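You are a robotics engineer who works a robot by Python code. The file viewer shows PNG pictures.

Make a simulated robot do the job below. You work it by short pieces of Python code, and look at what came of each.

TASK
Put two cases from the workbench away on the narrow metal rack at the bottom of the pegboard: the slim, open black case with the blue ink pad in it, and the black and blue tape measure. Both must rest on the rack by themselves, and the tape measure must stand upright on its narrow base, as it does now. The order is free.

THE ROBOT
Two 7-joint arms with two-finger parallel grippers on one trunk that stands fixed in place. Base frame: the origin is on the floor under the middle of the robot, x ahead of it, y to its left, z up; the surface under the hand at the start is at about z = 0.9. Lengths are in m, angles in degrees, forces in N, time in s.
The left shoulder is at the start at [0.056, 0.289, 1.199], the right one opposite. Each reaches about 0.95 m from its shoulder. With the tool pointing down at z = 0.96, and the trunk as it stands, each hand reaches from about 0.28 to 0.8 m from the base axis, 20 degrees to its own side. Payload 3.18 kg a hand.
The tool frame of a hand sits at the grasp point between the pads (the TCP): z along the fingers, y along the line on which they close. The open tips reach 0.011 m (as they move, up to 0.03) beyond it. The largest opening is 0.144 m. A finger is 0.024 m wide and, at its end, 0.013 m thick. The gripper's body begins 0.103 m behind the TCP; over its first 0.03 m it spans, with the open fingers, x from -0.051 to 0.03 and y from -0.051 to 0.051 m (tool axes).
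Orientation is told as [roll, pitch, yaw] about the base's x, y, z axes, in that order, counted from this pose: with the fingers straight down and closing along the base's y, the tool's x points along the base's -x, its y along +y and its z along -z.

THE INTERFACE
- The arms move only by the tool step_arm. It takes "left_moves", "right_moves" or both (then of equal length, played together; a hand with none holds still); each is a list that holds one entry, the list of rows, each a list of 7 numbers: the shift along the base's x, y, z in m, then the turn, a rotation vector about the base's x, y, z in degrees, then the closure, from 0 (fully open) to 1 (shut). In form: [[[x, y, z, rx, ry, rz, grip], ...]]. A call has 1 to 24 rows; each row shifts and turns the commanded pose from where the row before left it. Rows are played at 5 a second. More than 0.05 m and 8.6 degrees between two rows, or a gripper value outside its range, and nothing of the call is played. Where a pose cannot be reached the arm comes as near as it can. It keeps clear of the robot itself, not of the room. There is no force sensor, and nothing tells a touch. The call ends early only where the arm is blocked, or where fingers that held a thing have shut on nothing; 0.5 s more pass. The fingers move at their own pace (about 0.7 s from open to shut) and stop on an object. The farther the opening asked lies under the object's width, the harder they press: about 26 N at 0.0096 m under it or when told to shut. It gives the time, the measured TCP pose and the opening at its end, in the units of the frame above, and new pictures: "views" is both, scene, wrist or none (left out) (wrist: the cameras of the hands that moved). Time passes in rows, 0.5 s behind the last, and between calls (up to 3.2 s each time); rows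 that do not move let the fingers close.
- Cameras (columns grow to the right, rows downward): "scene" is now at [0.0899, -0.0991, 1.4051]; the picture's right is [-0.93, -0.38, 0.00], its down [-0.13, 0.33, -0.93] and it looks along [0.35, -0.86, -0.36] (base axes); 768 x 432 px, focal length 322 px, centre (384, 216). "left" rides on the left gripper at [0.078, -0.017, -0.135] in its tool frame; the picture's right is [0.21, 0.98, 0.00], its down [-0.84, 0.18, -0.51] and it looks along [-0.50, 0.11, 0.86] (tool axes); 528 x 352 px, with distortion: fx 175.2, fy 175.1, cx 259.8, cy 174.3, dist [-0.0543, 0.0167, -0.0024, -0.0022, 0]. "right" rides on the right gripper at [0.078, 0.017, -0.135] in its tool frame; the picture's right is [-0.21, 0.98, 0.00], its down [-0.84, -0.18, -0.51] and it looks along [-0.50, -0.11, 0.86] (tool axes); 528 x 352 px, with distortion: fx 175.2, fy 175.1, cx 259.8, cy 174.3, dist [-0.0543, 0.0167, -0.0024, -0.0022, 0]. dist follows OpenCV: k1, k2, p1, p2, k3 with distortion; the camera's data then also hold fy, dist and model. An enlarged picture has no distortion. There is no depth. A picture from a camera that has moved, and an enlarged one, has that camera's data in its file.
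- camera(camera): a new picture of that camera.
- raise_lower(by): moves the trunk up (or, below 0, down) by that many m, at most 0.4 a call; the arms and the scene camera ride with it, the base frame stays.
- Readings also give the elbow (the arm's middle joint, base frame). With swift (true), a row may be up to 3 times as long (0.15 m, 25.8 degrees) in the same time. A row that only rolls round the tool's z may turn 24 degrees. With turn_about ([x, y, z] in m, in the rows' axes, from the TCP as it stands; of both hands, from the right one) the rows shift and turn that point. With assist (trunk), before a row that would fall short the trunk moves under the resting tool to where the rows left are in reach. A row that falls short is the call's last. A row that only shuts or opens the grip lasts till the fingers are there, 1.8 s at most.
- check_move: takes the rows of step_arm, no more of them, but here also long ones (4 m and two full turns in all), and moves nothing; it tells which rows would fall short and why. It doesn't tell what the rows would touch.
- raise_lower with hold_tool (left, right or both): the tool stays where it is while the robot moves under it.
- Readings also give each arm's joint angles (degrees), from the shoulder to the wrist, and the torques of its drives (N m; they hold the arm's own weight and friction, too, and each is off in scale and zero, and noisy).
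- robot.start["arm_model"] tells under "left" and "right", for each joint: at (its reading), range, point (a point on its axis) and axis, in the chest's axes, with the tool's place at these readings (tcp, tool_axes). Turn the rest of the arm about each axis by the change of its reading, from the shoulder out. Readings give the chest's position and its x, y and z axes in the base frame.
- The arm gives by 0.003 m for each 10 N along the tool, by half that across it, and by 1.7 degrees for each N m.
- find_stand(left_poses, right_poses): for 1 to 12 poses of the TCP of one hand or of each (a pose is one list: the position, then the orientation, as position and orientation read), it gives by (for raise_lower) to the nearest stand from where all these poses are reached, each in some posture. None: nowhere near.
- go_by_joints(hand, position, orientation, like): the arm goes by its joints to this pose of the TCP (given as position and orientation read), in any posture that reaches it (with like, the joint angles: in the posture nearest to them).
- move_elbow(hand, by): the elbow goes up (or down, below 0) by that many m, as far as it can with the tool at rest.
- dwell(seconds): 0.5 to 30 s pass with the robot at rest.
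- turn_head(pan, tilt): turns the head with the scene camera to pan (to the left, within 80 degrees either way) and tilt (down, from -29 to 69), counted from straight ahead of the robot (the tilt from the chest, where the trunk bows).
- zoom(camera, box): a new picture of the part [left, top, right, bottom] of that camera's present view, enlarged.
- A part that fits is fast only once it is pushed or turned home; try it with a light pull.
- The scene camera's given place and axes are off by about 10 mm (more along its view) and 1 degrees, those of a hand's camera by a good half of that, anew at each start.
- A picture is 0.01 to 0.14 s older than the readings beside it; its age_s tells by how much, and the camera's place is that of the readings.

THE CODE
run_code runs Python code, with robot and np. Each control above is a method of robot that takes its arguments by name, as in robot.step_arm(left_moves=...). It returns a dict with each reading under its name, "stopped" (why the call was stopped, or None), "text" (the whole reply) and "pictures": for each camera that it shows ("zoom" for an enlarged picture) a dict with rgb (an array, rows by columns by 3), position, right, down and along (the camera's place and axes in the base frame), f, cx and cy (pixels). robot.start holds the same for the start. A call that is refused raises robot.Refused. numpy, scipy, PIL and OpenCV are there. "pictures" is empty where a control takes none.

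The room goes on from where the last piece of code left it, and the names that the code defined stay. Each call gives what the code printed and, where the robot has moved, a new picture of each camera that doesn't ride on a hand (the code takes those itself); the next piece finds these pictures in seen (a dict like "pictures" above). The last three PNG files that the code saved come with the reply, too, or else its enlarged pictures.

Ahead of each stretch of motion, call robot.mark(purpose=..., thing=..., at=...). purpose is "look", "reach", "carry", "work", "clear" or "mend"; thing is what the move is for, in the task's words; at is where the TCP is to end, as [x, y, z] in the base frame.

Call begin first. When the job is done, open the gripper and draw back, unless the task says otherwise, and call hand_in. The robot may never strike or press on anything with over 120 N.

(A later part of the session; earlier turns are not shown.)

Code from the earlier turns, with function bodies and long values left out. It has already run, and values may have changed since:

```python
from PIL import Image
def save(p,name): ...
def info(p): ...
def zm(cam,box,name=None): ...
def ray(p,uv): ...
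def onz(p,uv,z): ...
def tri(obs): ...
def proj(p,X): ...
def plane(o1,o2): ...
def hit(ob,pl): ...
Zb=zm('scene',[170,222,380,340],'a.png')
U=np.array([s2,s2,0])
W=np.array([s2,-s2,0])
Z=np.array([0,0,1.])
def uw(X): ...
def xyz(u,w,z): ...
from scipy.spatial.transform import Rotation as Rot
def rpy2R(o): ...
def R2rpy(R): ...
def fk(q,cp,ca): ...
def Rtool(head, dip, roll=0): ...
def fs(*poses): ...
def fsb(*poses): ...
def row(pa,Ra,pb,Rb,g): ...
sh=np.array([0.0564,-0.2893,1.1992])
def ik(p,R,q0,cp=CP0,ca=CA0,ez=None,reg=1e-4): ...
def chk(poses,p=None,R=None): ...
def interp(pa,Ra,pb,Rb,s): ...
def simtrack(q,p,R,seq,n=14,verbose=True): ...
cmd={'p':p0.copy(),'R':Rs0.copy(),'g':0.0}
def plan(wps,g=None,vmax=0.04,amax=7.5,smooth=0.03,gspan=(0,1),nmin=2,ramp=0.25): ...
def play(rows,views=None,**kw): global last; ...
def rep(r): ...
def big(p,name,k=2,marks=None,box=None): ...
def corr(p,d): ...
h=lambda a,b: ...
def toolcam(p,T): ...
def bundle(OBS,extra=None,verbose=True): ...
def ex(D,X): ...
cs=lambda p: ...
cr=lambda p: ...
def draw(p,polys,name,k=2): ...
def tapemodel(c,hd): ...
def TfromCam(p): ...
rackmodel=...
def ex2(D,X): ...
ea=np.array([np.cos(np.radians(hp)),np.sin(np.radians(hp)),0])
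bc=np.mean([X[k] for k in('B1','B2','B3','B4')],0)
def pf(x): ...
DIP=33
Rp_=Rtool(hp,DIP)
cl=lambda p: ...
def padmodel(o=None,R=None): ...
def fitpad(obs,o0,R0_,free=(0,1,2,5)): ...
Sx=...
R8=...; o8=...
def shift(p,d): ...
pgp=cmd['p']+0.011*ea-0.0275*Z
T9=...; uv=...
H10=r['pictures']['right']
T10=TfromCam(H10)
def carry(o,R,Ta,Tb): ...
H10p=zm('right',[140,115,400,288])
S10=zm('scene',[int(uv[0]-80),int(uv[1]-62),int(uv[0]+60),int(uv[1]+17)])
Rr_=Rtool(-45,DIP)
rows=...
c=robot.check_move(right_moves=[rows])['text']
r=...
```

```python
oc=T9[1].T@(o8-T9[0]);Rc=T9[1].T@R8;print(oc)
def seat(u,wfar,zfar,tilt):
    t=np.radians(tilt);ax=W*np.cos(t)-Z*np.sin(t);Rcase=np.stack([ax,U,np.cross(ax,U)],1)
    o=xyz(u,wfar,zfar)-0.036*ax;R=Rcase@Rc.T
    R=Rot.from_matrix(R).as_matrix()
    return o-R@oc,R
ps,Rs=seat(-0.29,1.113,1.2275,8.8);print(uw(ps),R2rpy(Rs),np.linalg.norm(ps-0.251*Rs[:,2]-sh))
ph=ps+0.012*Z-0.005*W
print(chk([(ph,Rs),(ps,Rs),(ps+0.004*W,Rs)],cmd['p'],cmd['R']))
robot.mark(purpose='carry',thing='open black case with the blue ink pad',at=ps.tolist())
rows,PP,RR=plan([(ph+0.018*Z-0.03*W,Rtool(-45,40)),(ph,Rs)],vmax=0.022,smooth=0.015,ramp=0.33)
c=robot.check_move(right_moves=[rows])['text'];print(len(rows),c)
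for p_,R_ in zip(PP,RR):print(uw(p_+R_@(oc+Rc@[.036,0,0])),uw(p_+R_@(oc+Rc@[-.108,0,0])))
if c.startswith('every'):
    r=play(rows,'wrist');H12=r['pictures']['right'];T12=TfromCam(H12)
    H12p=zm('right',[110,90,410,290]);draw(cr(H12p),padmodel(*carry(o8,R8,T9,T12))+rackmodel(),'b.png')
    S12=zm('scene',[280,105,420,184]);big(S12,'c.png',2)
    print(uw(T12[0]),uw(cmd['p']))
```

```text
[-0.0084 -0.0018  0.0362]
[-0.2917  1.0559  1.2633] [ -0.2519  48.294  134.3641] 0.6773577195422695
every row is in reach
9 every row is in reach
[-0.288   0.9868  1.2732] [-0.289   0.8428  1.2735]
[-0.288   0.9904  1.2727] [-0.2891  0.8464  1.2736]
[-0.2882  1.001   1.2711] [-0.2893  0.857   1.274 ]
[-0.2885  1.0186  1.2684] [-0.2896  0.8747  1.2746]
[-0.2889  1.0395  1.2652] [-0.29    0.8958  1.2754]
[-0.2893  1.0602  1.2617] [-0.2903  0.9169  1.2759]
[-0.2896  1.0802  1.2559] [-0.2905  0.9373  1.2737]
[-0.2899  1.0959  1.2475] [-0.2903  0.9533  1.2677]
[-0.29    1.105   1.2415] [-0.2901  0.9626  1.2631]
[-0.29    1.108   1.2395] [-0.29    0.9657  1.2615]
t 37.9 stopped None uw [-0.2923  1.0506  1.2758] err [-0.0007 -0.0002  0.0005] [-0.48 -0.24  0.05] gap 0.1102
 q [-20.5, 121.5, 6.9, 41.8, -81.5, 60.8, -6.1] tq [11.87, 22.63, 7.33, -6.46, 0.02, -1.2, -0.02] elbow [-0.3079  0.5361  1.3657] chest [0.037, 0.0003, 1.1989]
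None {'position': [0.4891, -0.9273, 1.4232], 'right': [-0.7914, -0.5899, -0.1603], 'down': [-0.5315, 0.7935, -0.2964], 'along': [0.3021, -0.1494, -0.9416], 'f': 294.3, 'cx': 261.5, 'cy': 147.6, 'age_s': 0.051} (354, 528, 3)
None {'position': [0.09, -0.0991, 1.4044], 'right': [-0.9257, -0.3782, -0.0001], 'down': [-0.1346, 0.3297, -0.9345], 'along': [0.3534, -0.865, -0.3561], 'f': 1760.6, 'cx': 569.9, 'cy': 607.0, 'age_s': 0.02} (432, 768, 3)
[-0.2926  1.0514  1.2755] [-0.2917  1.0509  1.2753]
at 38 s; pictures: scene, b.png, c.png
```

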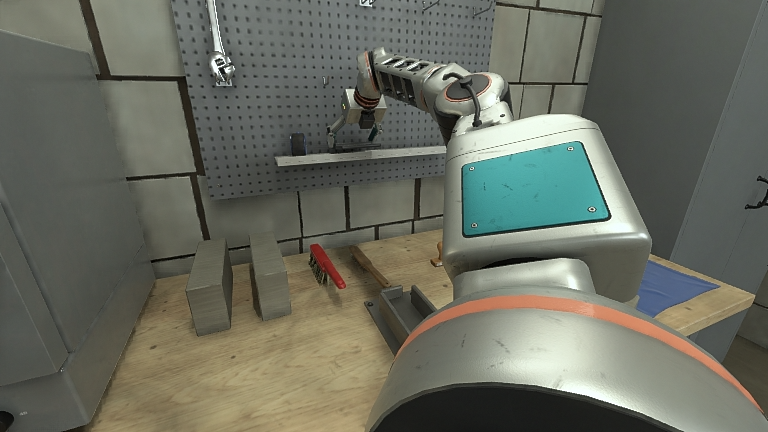

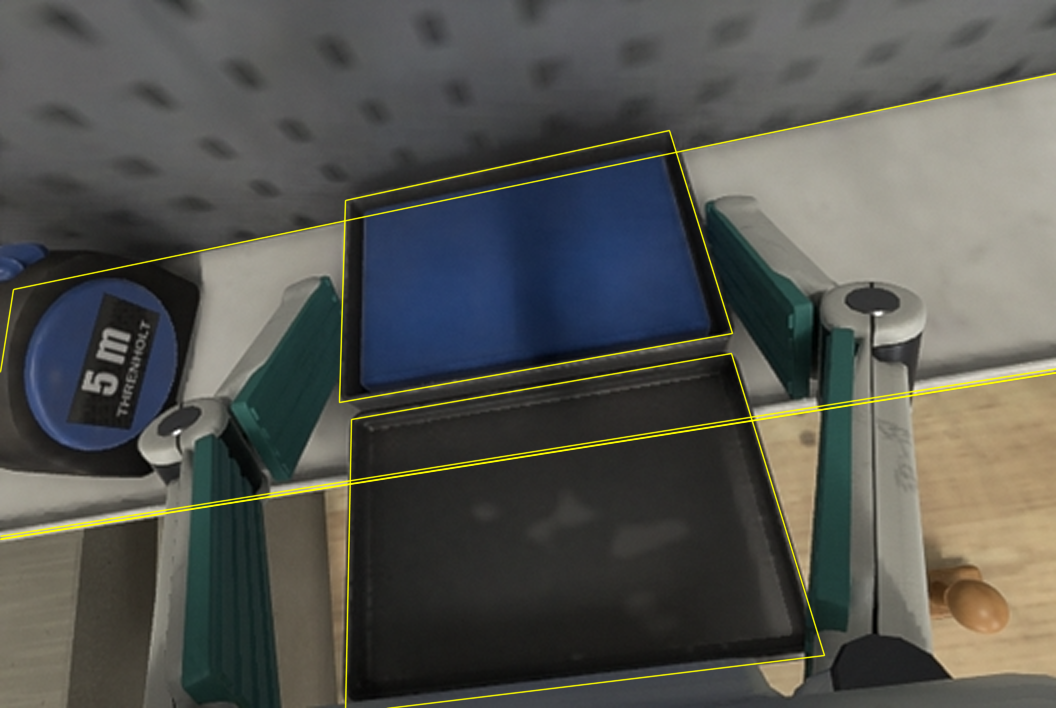

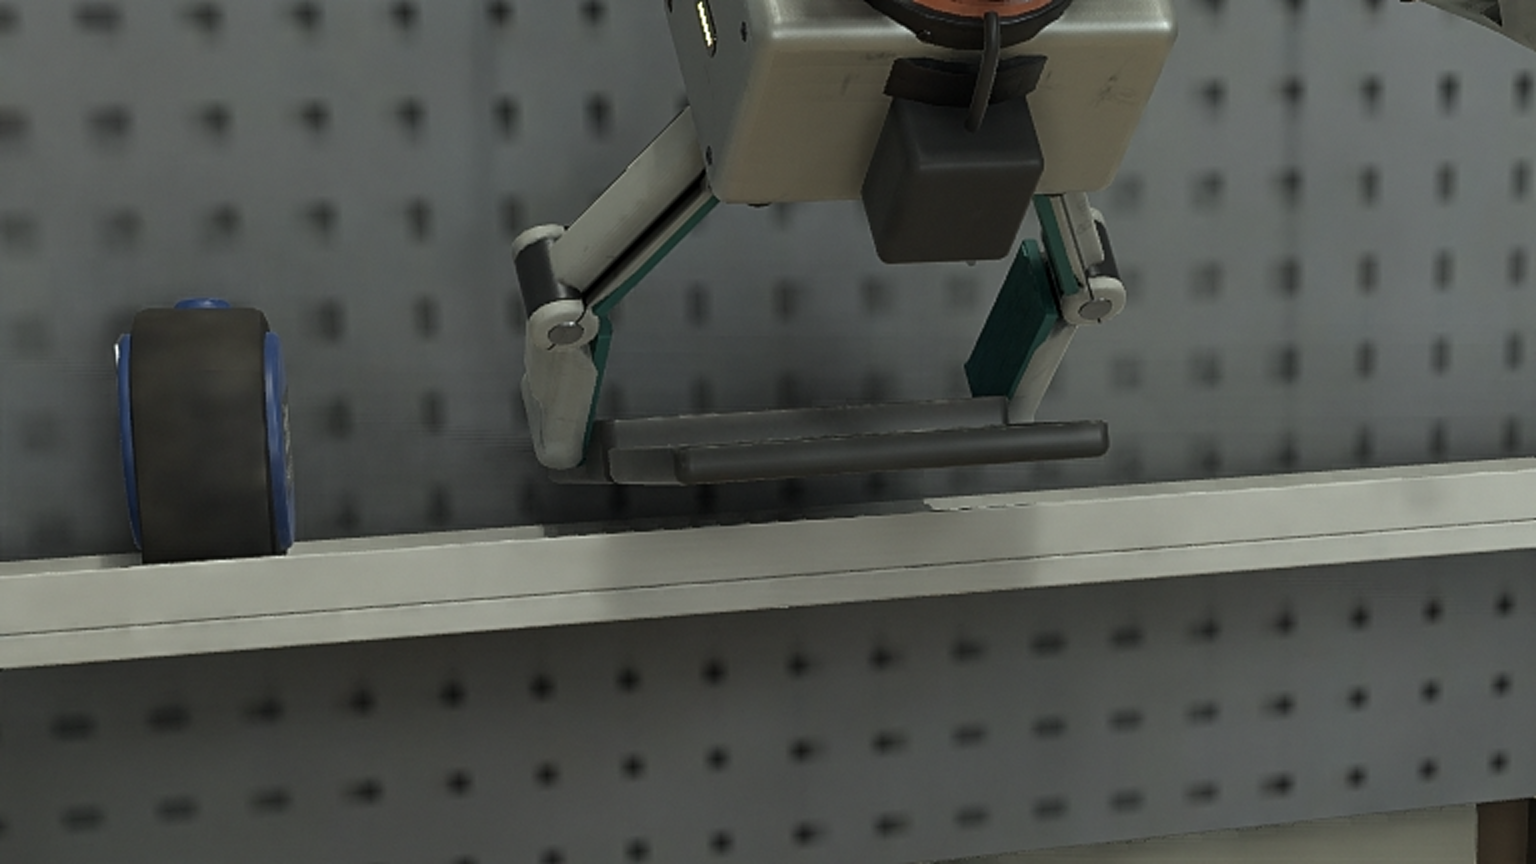

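```python
rows,PP,RR=plan([(ps-0.0005*Z,Rs)],vmax=0.006,ramp=0.33)
r=play(rows,'wrist');H13=r['pictures']['right'];T13=TfromCam(H13)
H13p=zm('right',[110,90,410,290]);draw(cr(H13p),padmodel(*carry(o8,R8,T9,T13))+rackmodel(),'b.png')
S13=zm('scene',[312,122,402,172]);big(S13,'c.png',2)
print(uw(T13[0]),uw(cmd['p']))
```

```text
t 39.0 stopped None uw [-0.2913  1.0549  1.2629] err [-0.0004  0.001   0.0001] [-0.43 -0.28  0.02] gap 0.1102
 q [-22.1, 120.9, 7.5, 41.6, -80.9, 59.3, -5.5] tq [11.36, 21.12, 7.15, -6.03, 0.05, -0.84, -0.01] elbow [-0.3097  0.5368  1.3581] chest [0.037, 0.0004, 1.199]
None {'position': [0.4918, -0.9305, 1.4102], 'right': [-0.7909, -0.5902, -0.1615], 'down': [-0.5313, 0.7933, -0.2973], 'along': [0.3036, -0.1492, -0.941], 'f': 294.3, 'cx': 261.5, 'cy': 147.6, 'age_s': 0.029} (354, 528, 3)
None {'position': [0.0899, -0.099, 1.4045], 'right': [-0.9257, -0.3782, -0.0001], 'down': [-0.1346, 0.3296, -0.9345], 'along': [0.3534, -0.8651, -0.356], 'f': 2747.4, 'cx': 614.4, 'cy': 804.8, 'age_s': 0.032} (432, 768, 3)
[-0.2928  1.0557  1.2626] [-0.2917  1.0559  1.2628]
at 39 s; pictures: scene, b.png, c.png
```

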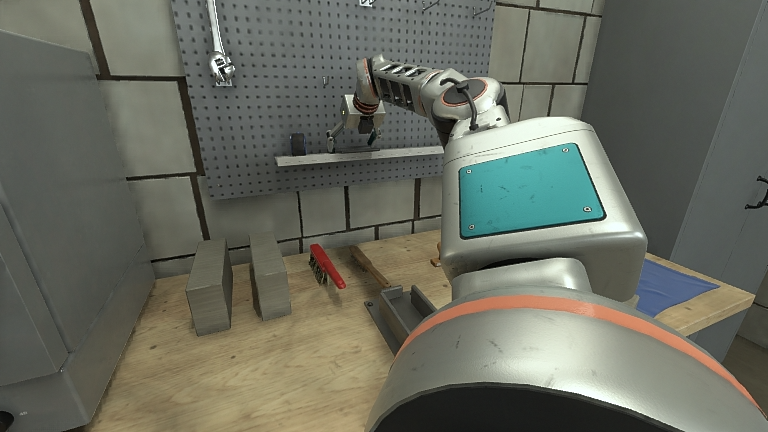

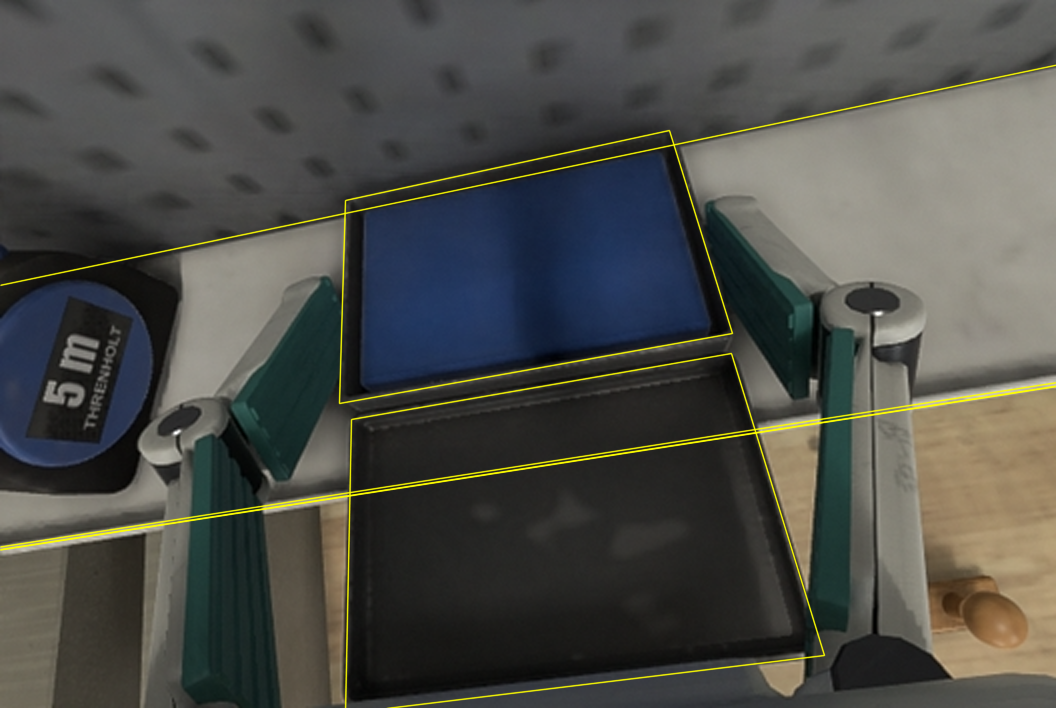

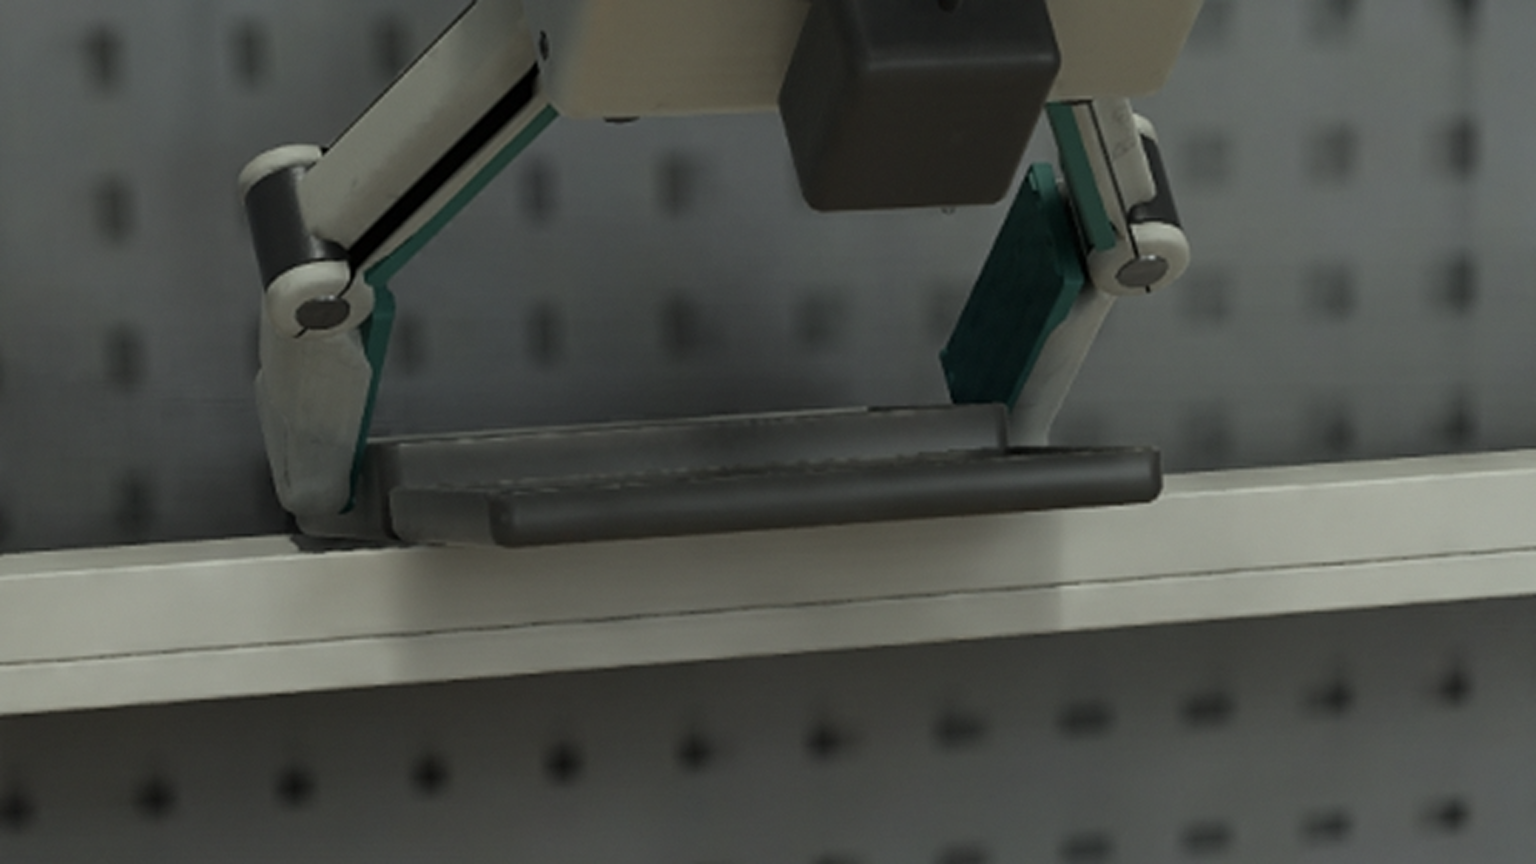

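```python
pend=xyz(-0.295,0.88,1.37)
robot.mark(purpose='clear',thing='open black case with the blue ink pad',at=pend.tolist())
r=play([[0,0,0,0,0,0,1-0.131/0.144]],'wrist');H14=r['pictures']['right']
H14p=zm('right',[110,90,410,290]);draw(cr(H14p),padmodel(*carry(o8,R8,T9,TfromCam(H14p))),'b.png')
S14=zm('scene',[312,122,402,172]);big(S14,'c.png',2)
```

```text
t 39.5 stopped None uw [-0.2912  1.0571  1.261 ] err [ 0.0012 -0.0005 -0.0018] [ 0.3  -0.03  0.1 ] gap 0.1312
 q [-23.4, 121.1, 8.4, 40.0, -79.9, 60.2, -6.8] tq [12.11, 21.54, 6.94, -6.0, -0.07, -1.06, 0.05] elbow [-0.3075  0.5407  1.3583] chest [0.0372, 0.0001, 1.1989]
None {'position': [0.4936, -0.9327, 1.409], 'right': [-0.7922, -0.5879, -0.1632], 'down': [-0.5321, 0.7967, -0.2869], 'along': [0.2986, -0.1404, -0.944], 'f': 294.3, 'cx': 261.5, 'cy': 147.6, 'age_s': 0.045} (354, 528, 3)
None {'position': [0.0902, -0.0993, 1.4044], 'right': [-0.9257, -0.3782, 0.0], 'down': [-0.1348, 0.3298, -0.9344], 'along': [0.3533, -0.865, -0.3563], 'f': 2747.4, 'cx': 614.4, 'cy': 804.8, 'age_s': 0.047} (432, 768, 3)
at 40 s; pictures: scene, b.png, c.png
```

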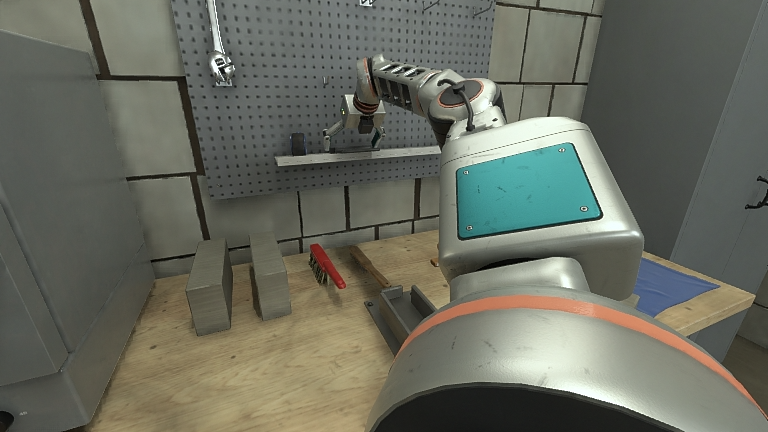

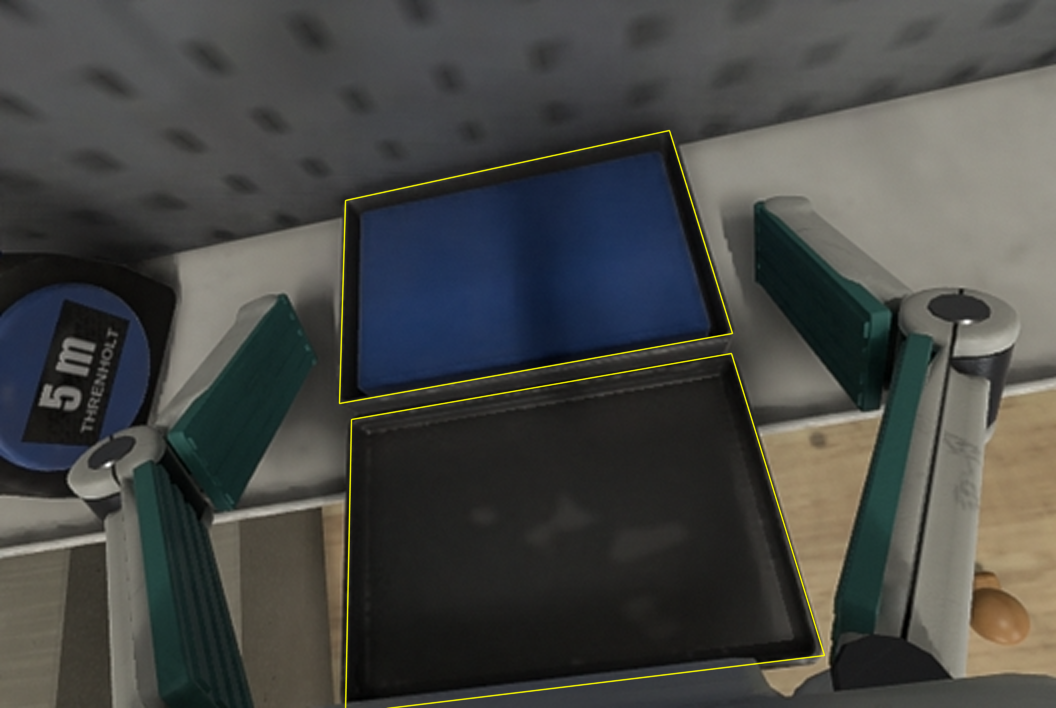

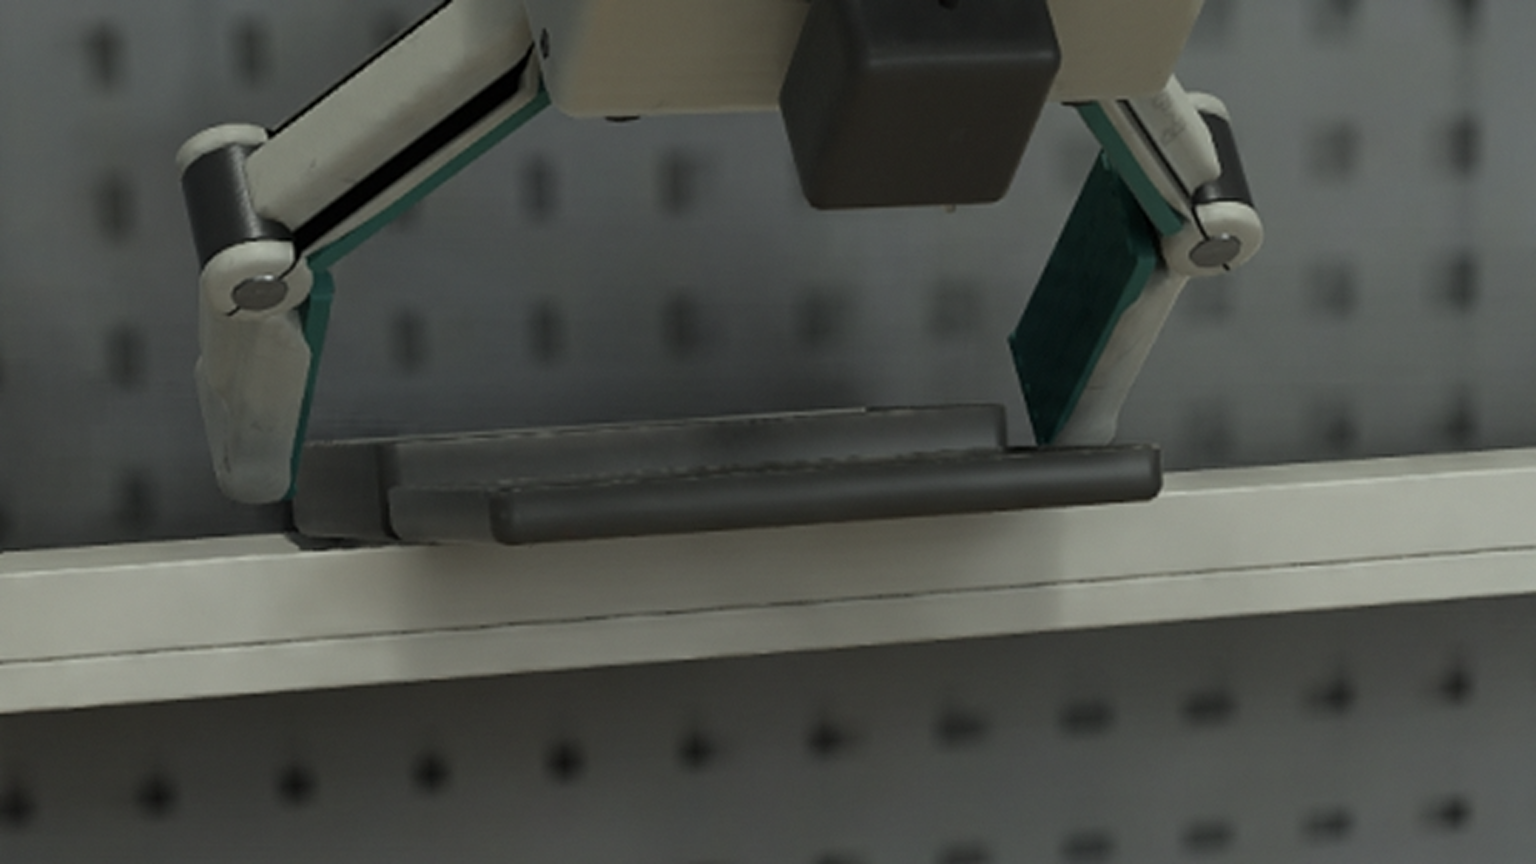

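```python
rows,PP,RR=plan([(cmd['p']-0.085*Rs[:,2],Rs),(pend,Rtool(-45,36))],g=0.0,vmax=0.032,smooth=0.02,gspan=(0.55,1),ramp=0.33)
c=robot.check_move(right_moves=[rows])['text'];print(len(rows),c)
if c.startswith('every'):
    r=play(rows,'wrist');H15=r['pictures']['right'];big(H15,'a.png')
    S15=zm('scene',[268,115,408,194]);big(S15,'b.png',2)
    Zb2=zm('scene',[170,222,380,340])
    Image.fromarray(np.vstack([Zb['rgb'],Zb2['rgb']])).save('c.png')
```

```text
10 every row is in reach
t 42.0 stopped None uw [-0.2961  0.8779  1.3699] err [-0.0023  0.0007 -0.0001] [-0.27 -0.02 -0.34] gap 0.1436
 q [30.2, 131.9, -21.6, 86.9, -99.3, 66.0, 15.4] tq [2.22, 17.41, 10.03, -6.33, -0.3, -0.94, -0.04] elbow [-0.4243  0.3781  1.4179] chest [0.0362, 0.001, 1.2]
None {'position': [0.0897, -0.0992, 1.4056], 'right': [-0.9257, -0.3781, 0.0], 'down': [-0.1346, 0.3297, -0.9344], 'along': [0.3534, -0.865, -0.3561], 'f': 1760.6, 'cx': 635.5, 'cy': 552.3, 'age_s': 0.025} (432, 768, 3)
None {'position': [0.0897, -0.0992, 1.4056], 'right': [-0.9257, -0.3781, 0.0], 'down': [-0.1346, 0.3297, -0.9344], 'along': [0.3534, -0.865, -0.3561], 'f': 1177.5, 'cx': 782.6, 'cy': -21.7, 'age_s': 0.025} (432, 768, 3)
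at 42 s; pictures: scene, a.png, b.png, c.png
```

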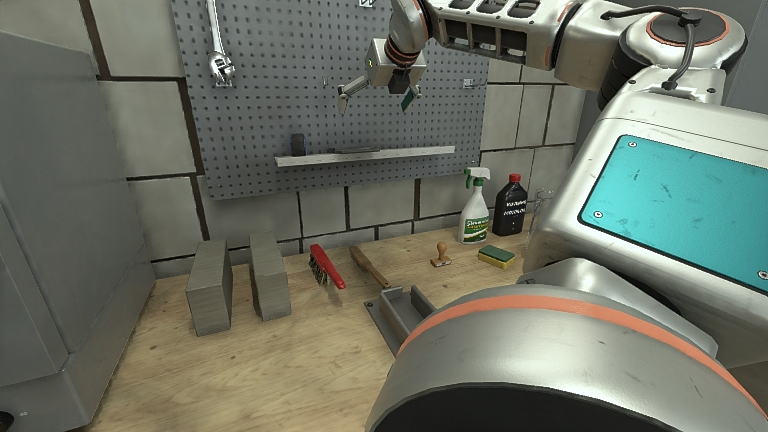

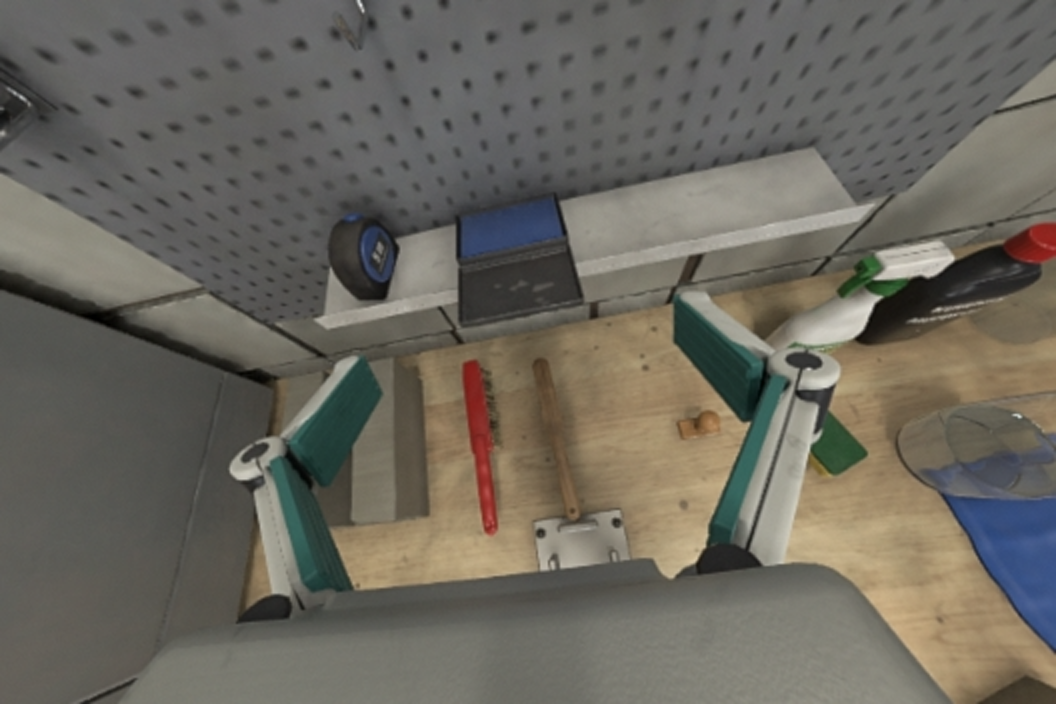

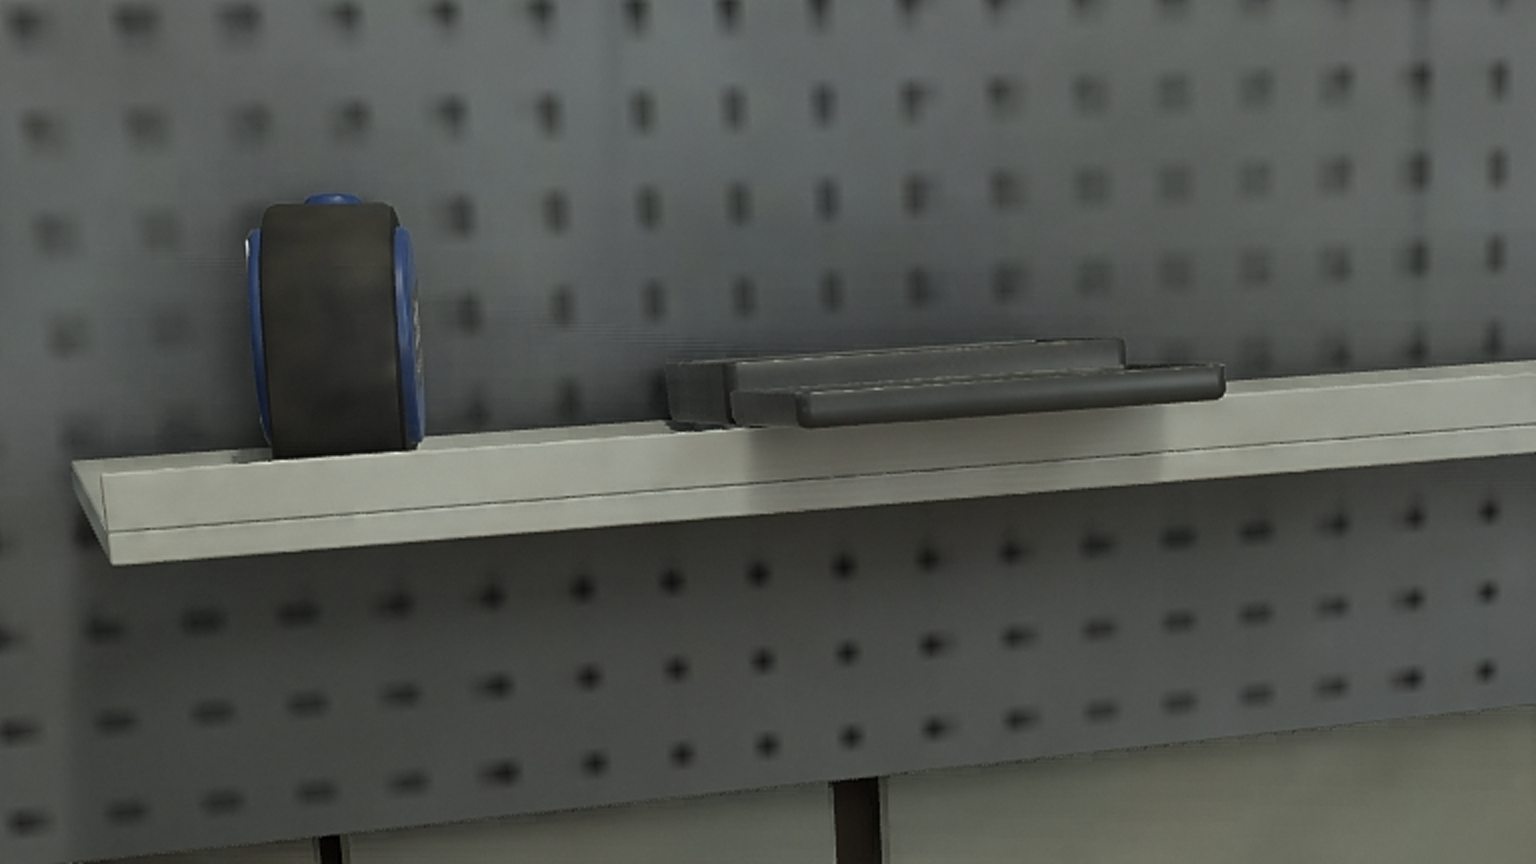

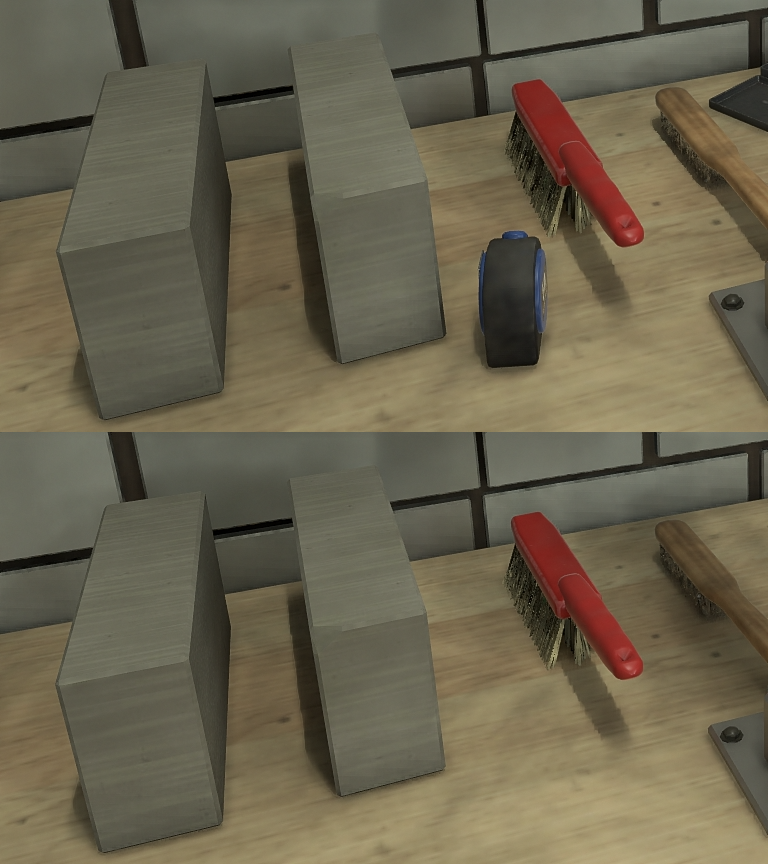

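Request:
hand_in()

```text
Handed in.
```

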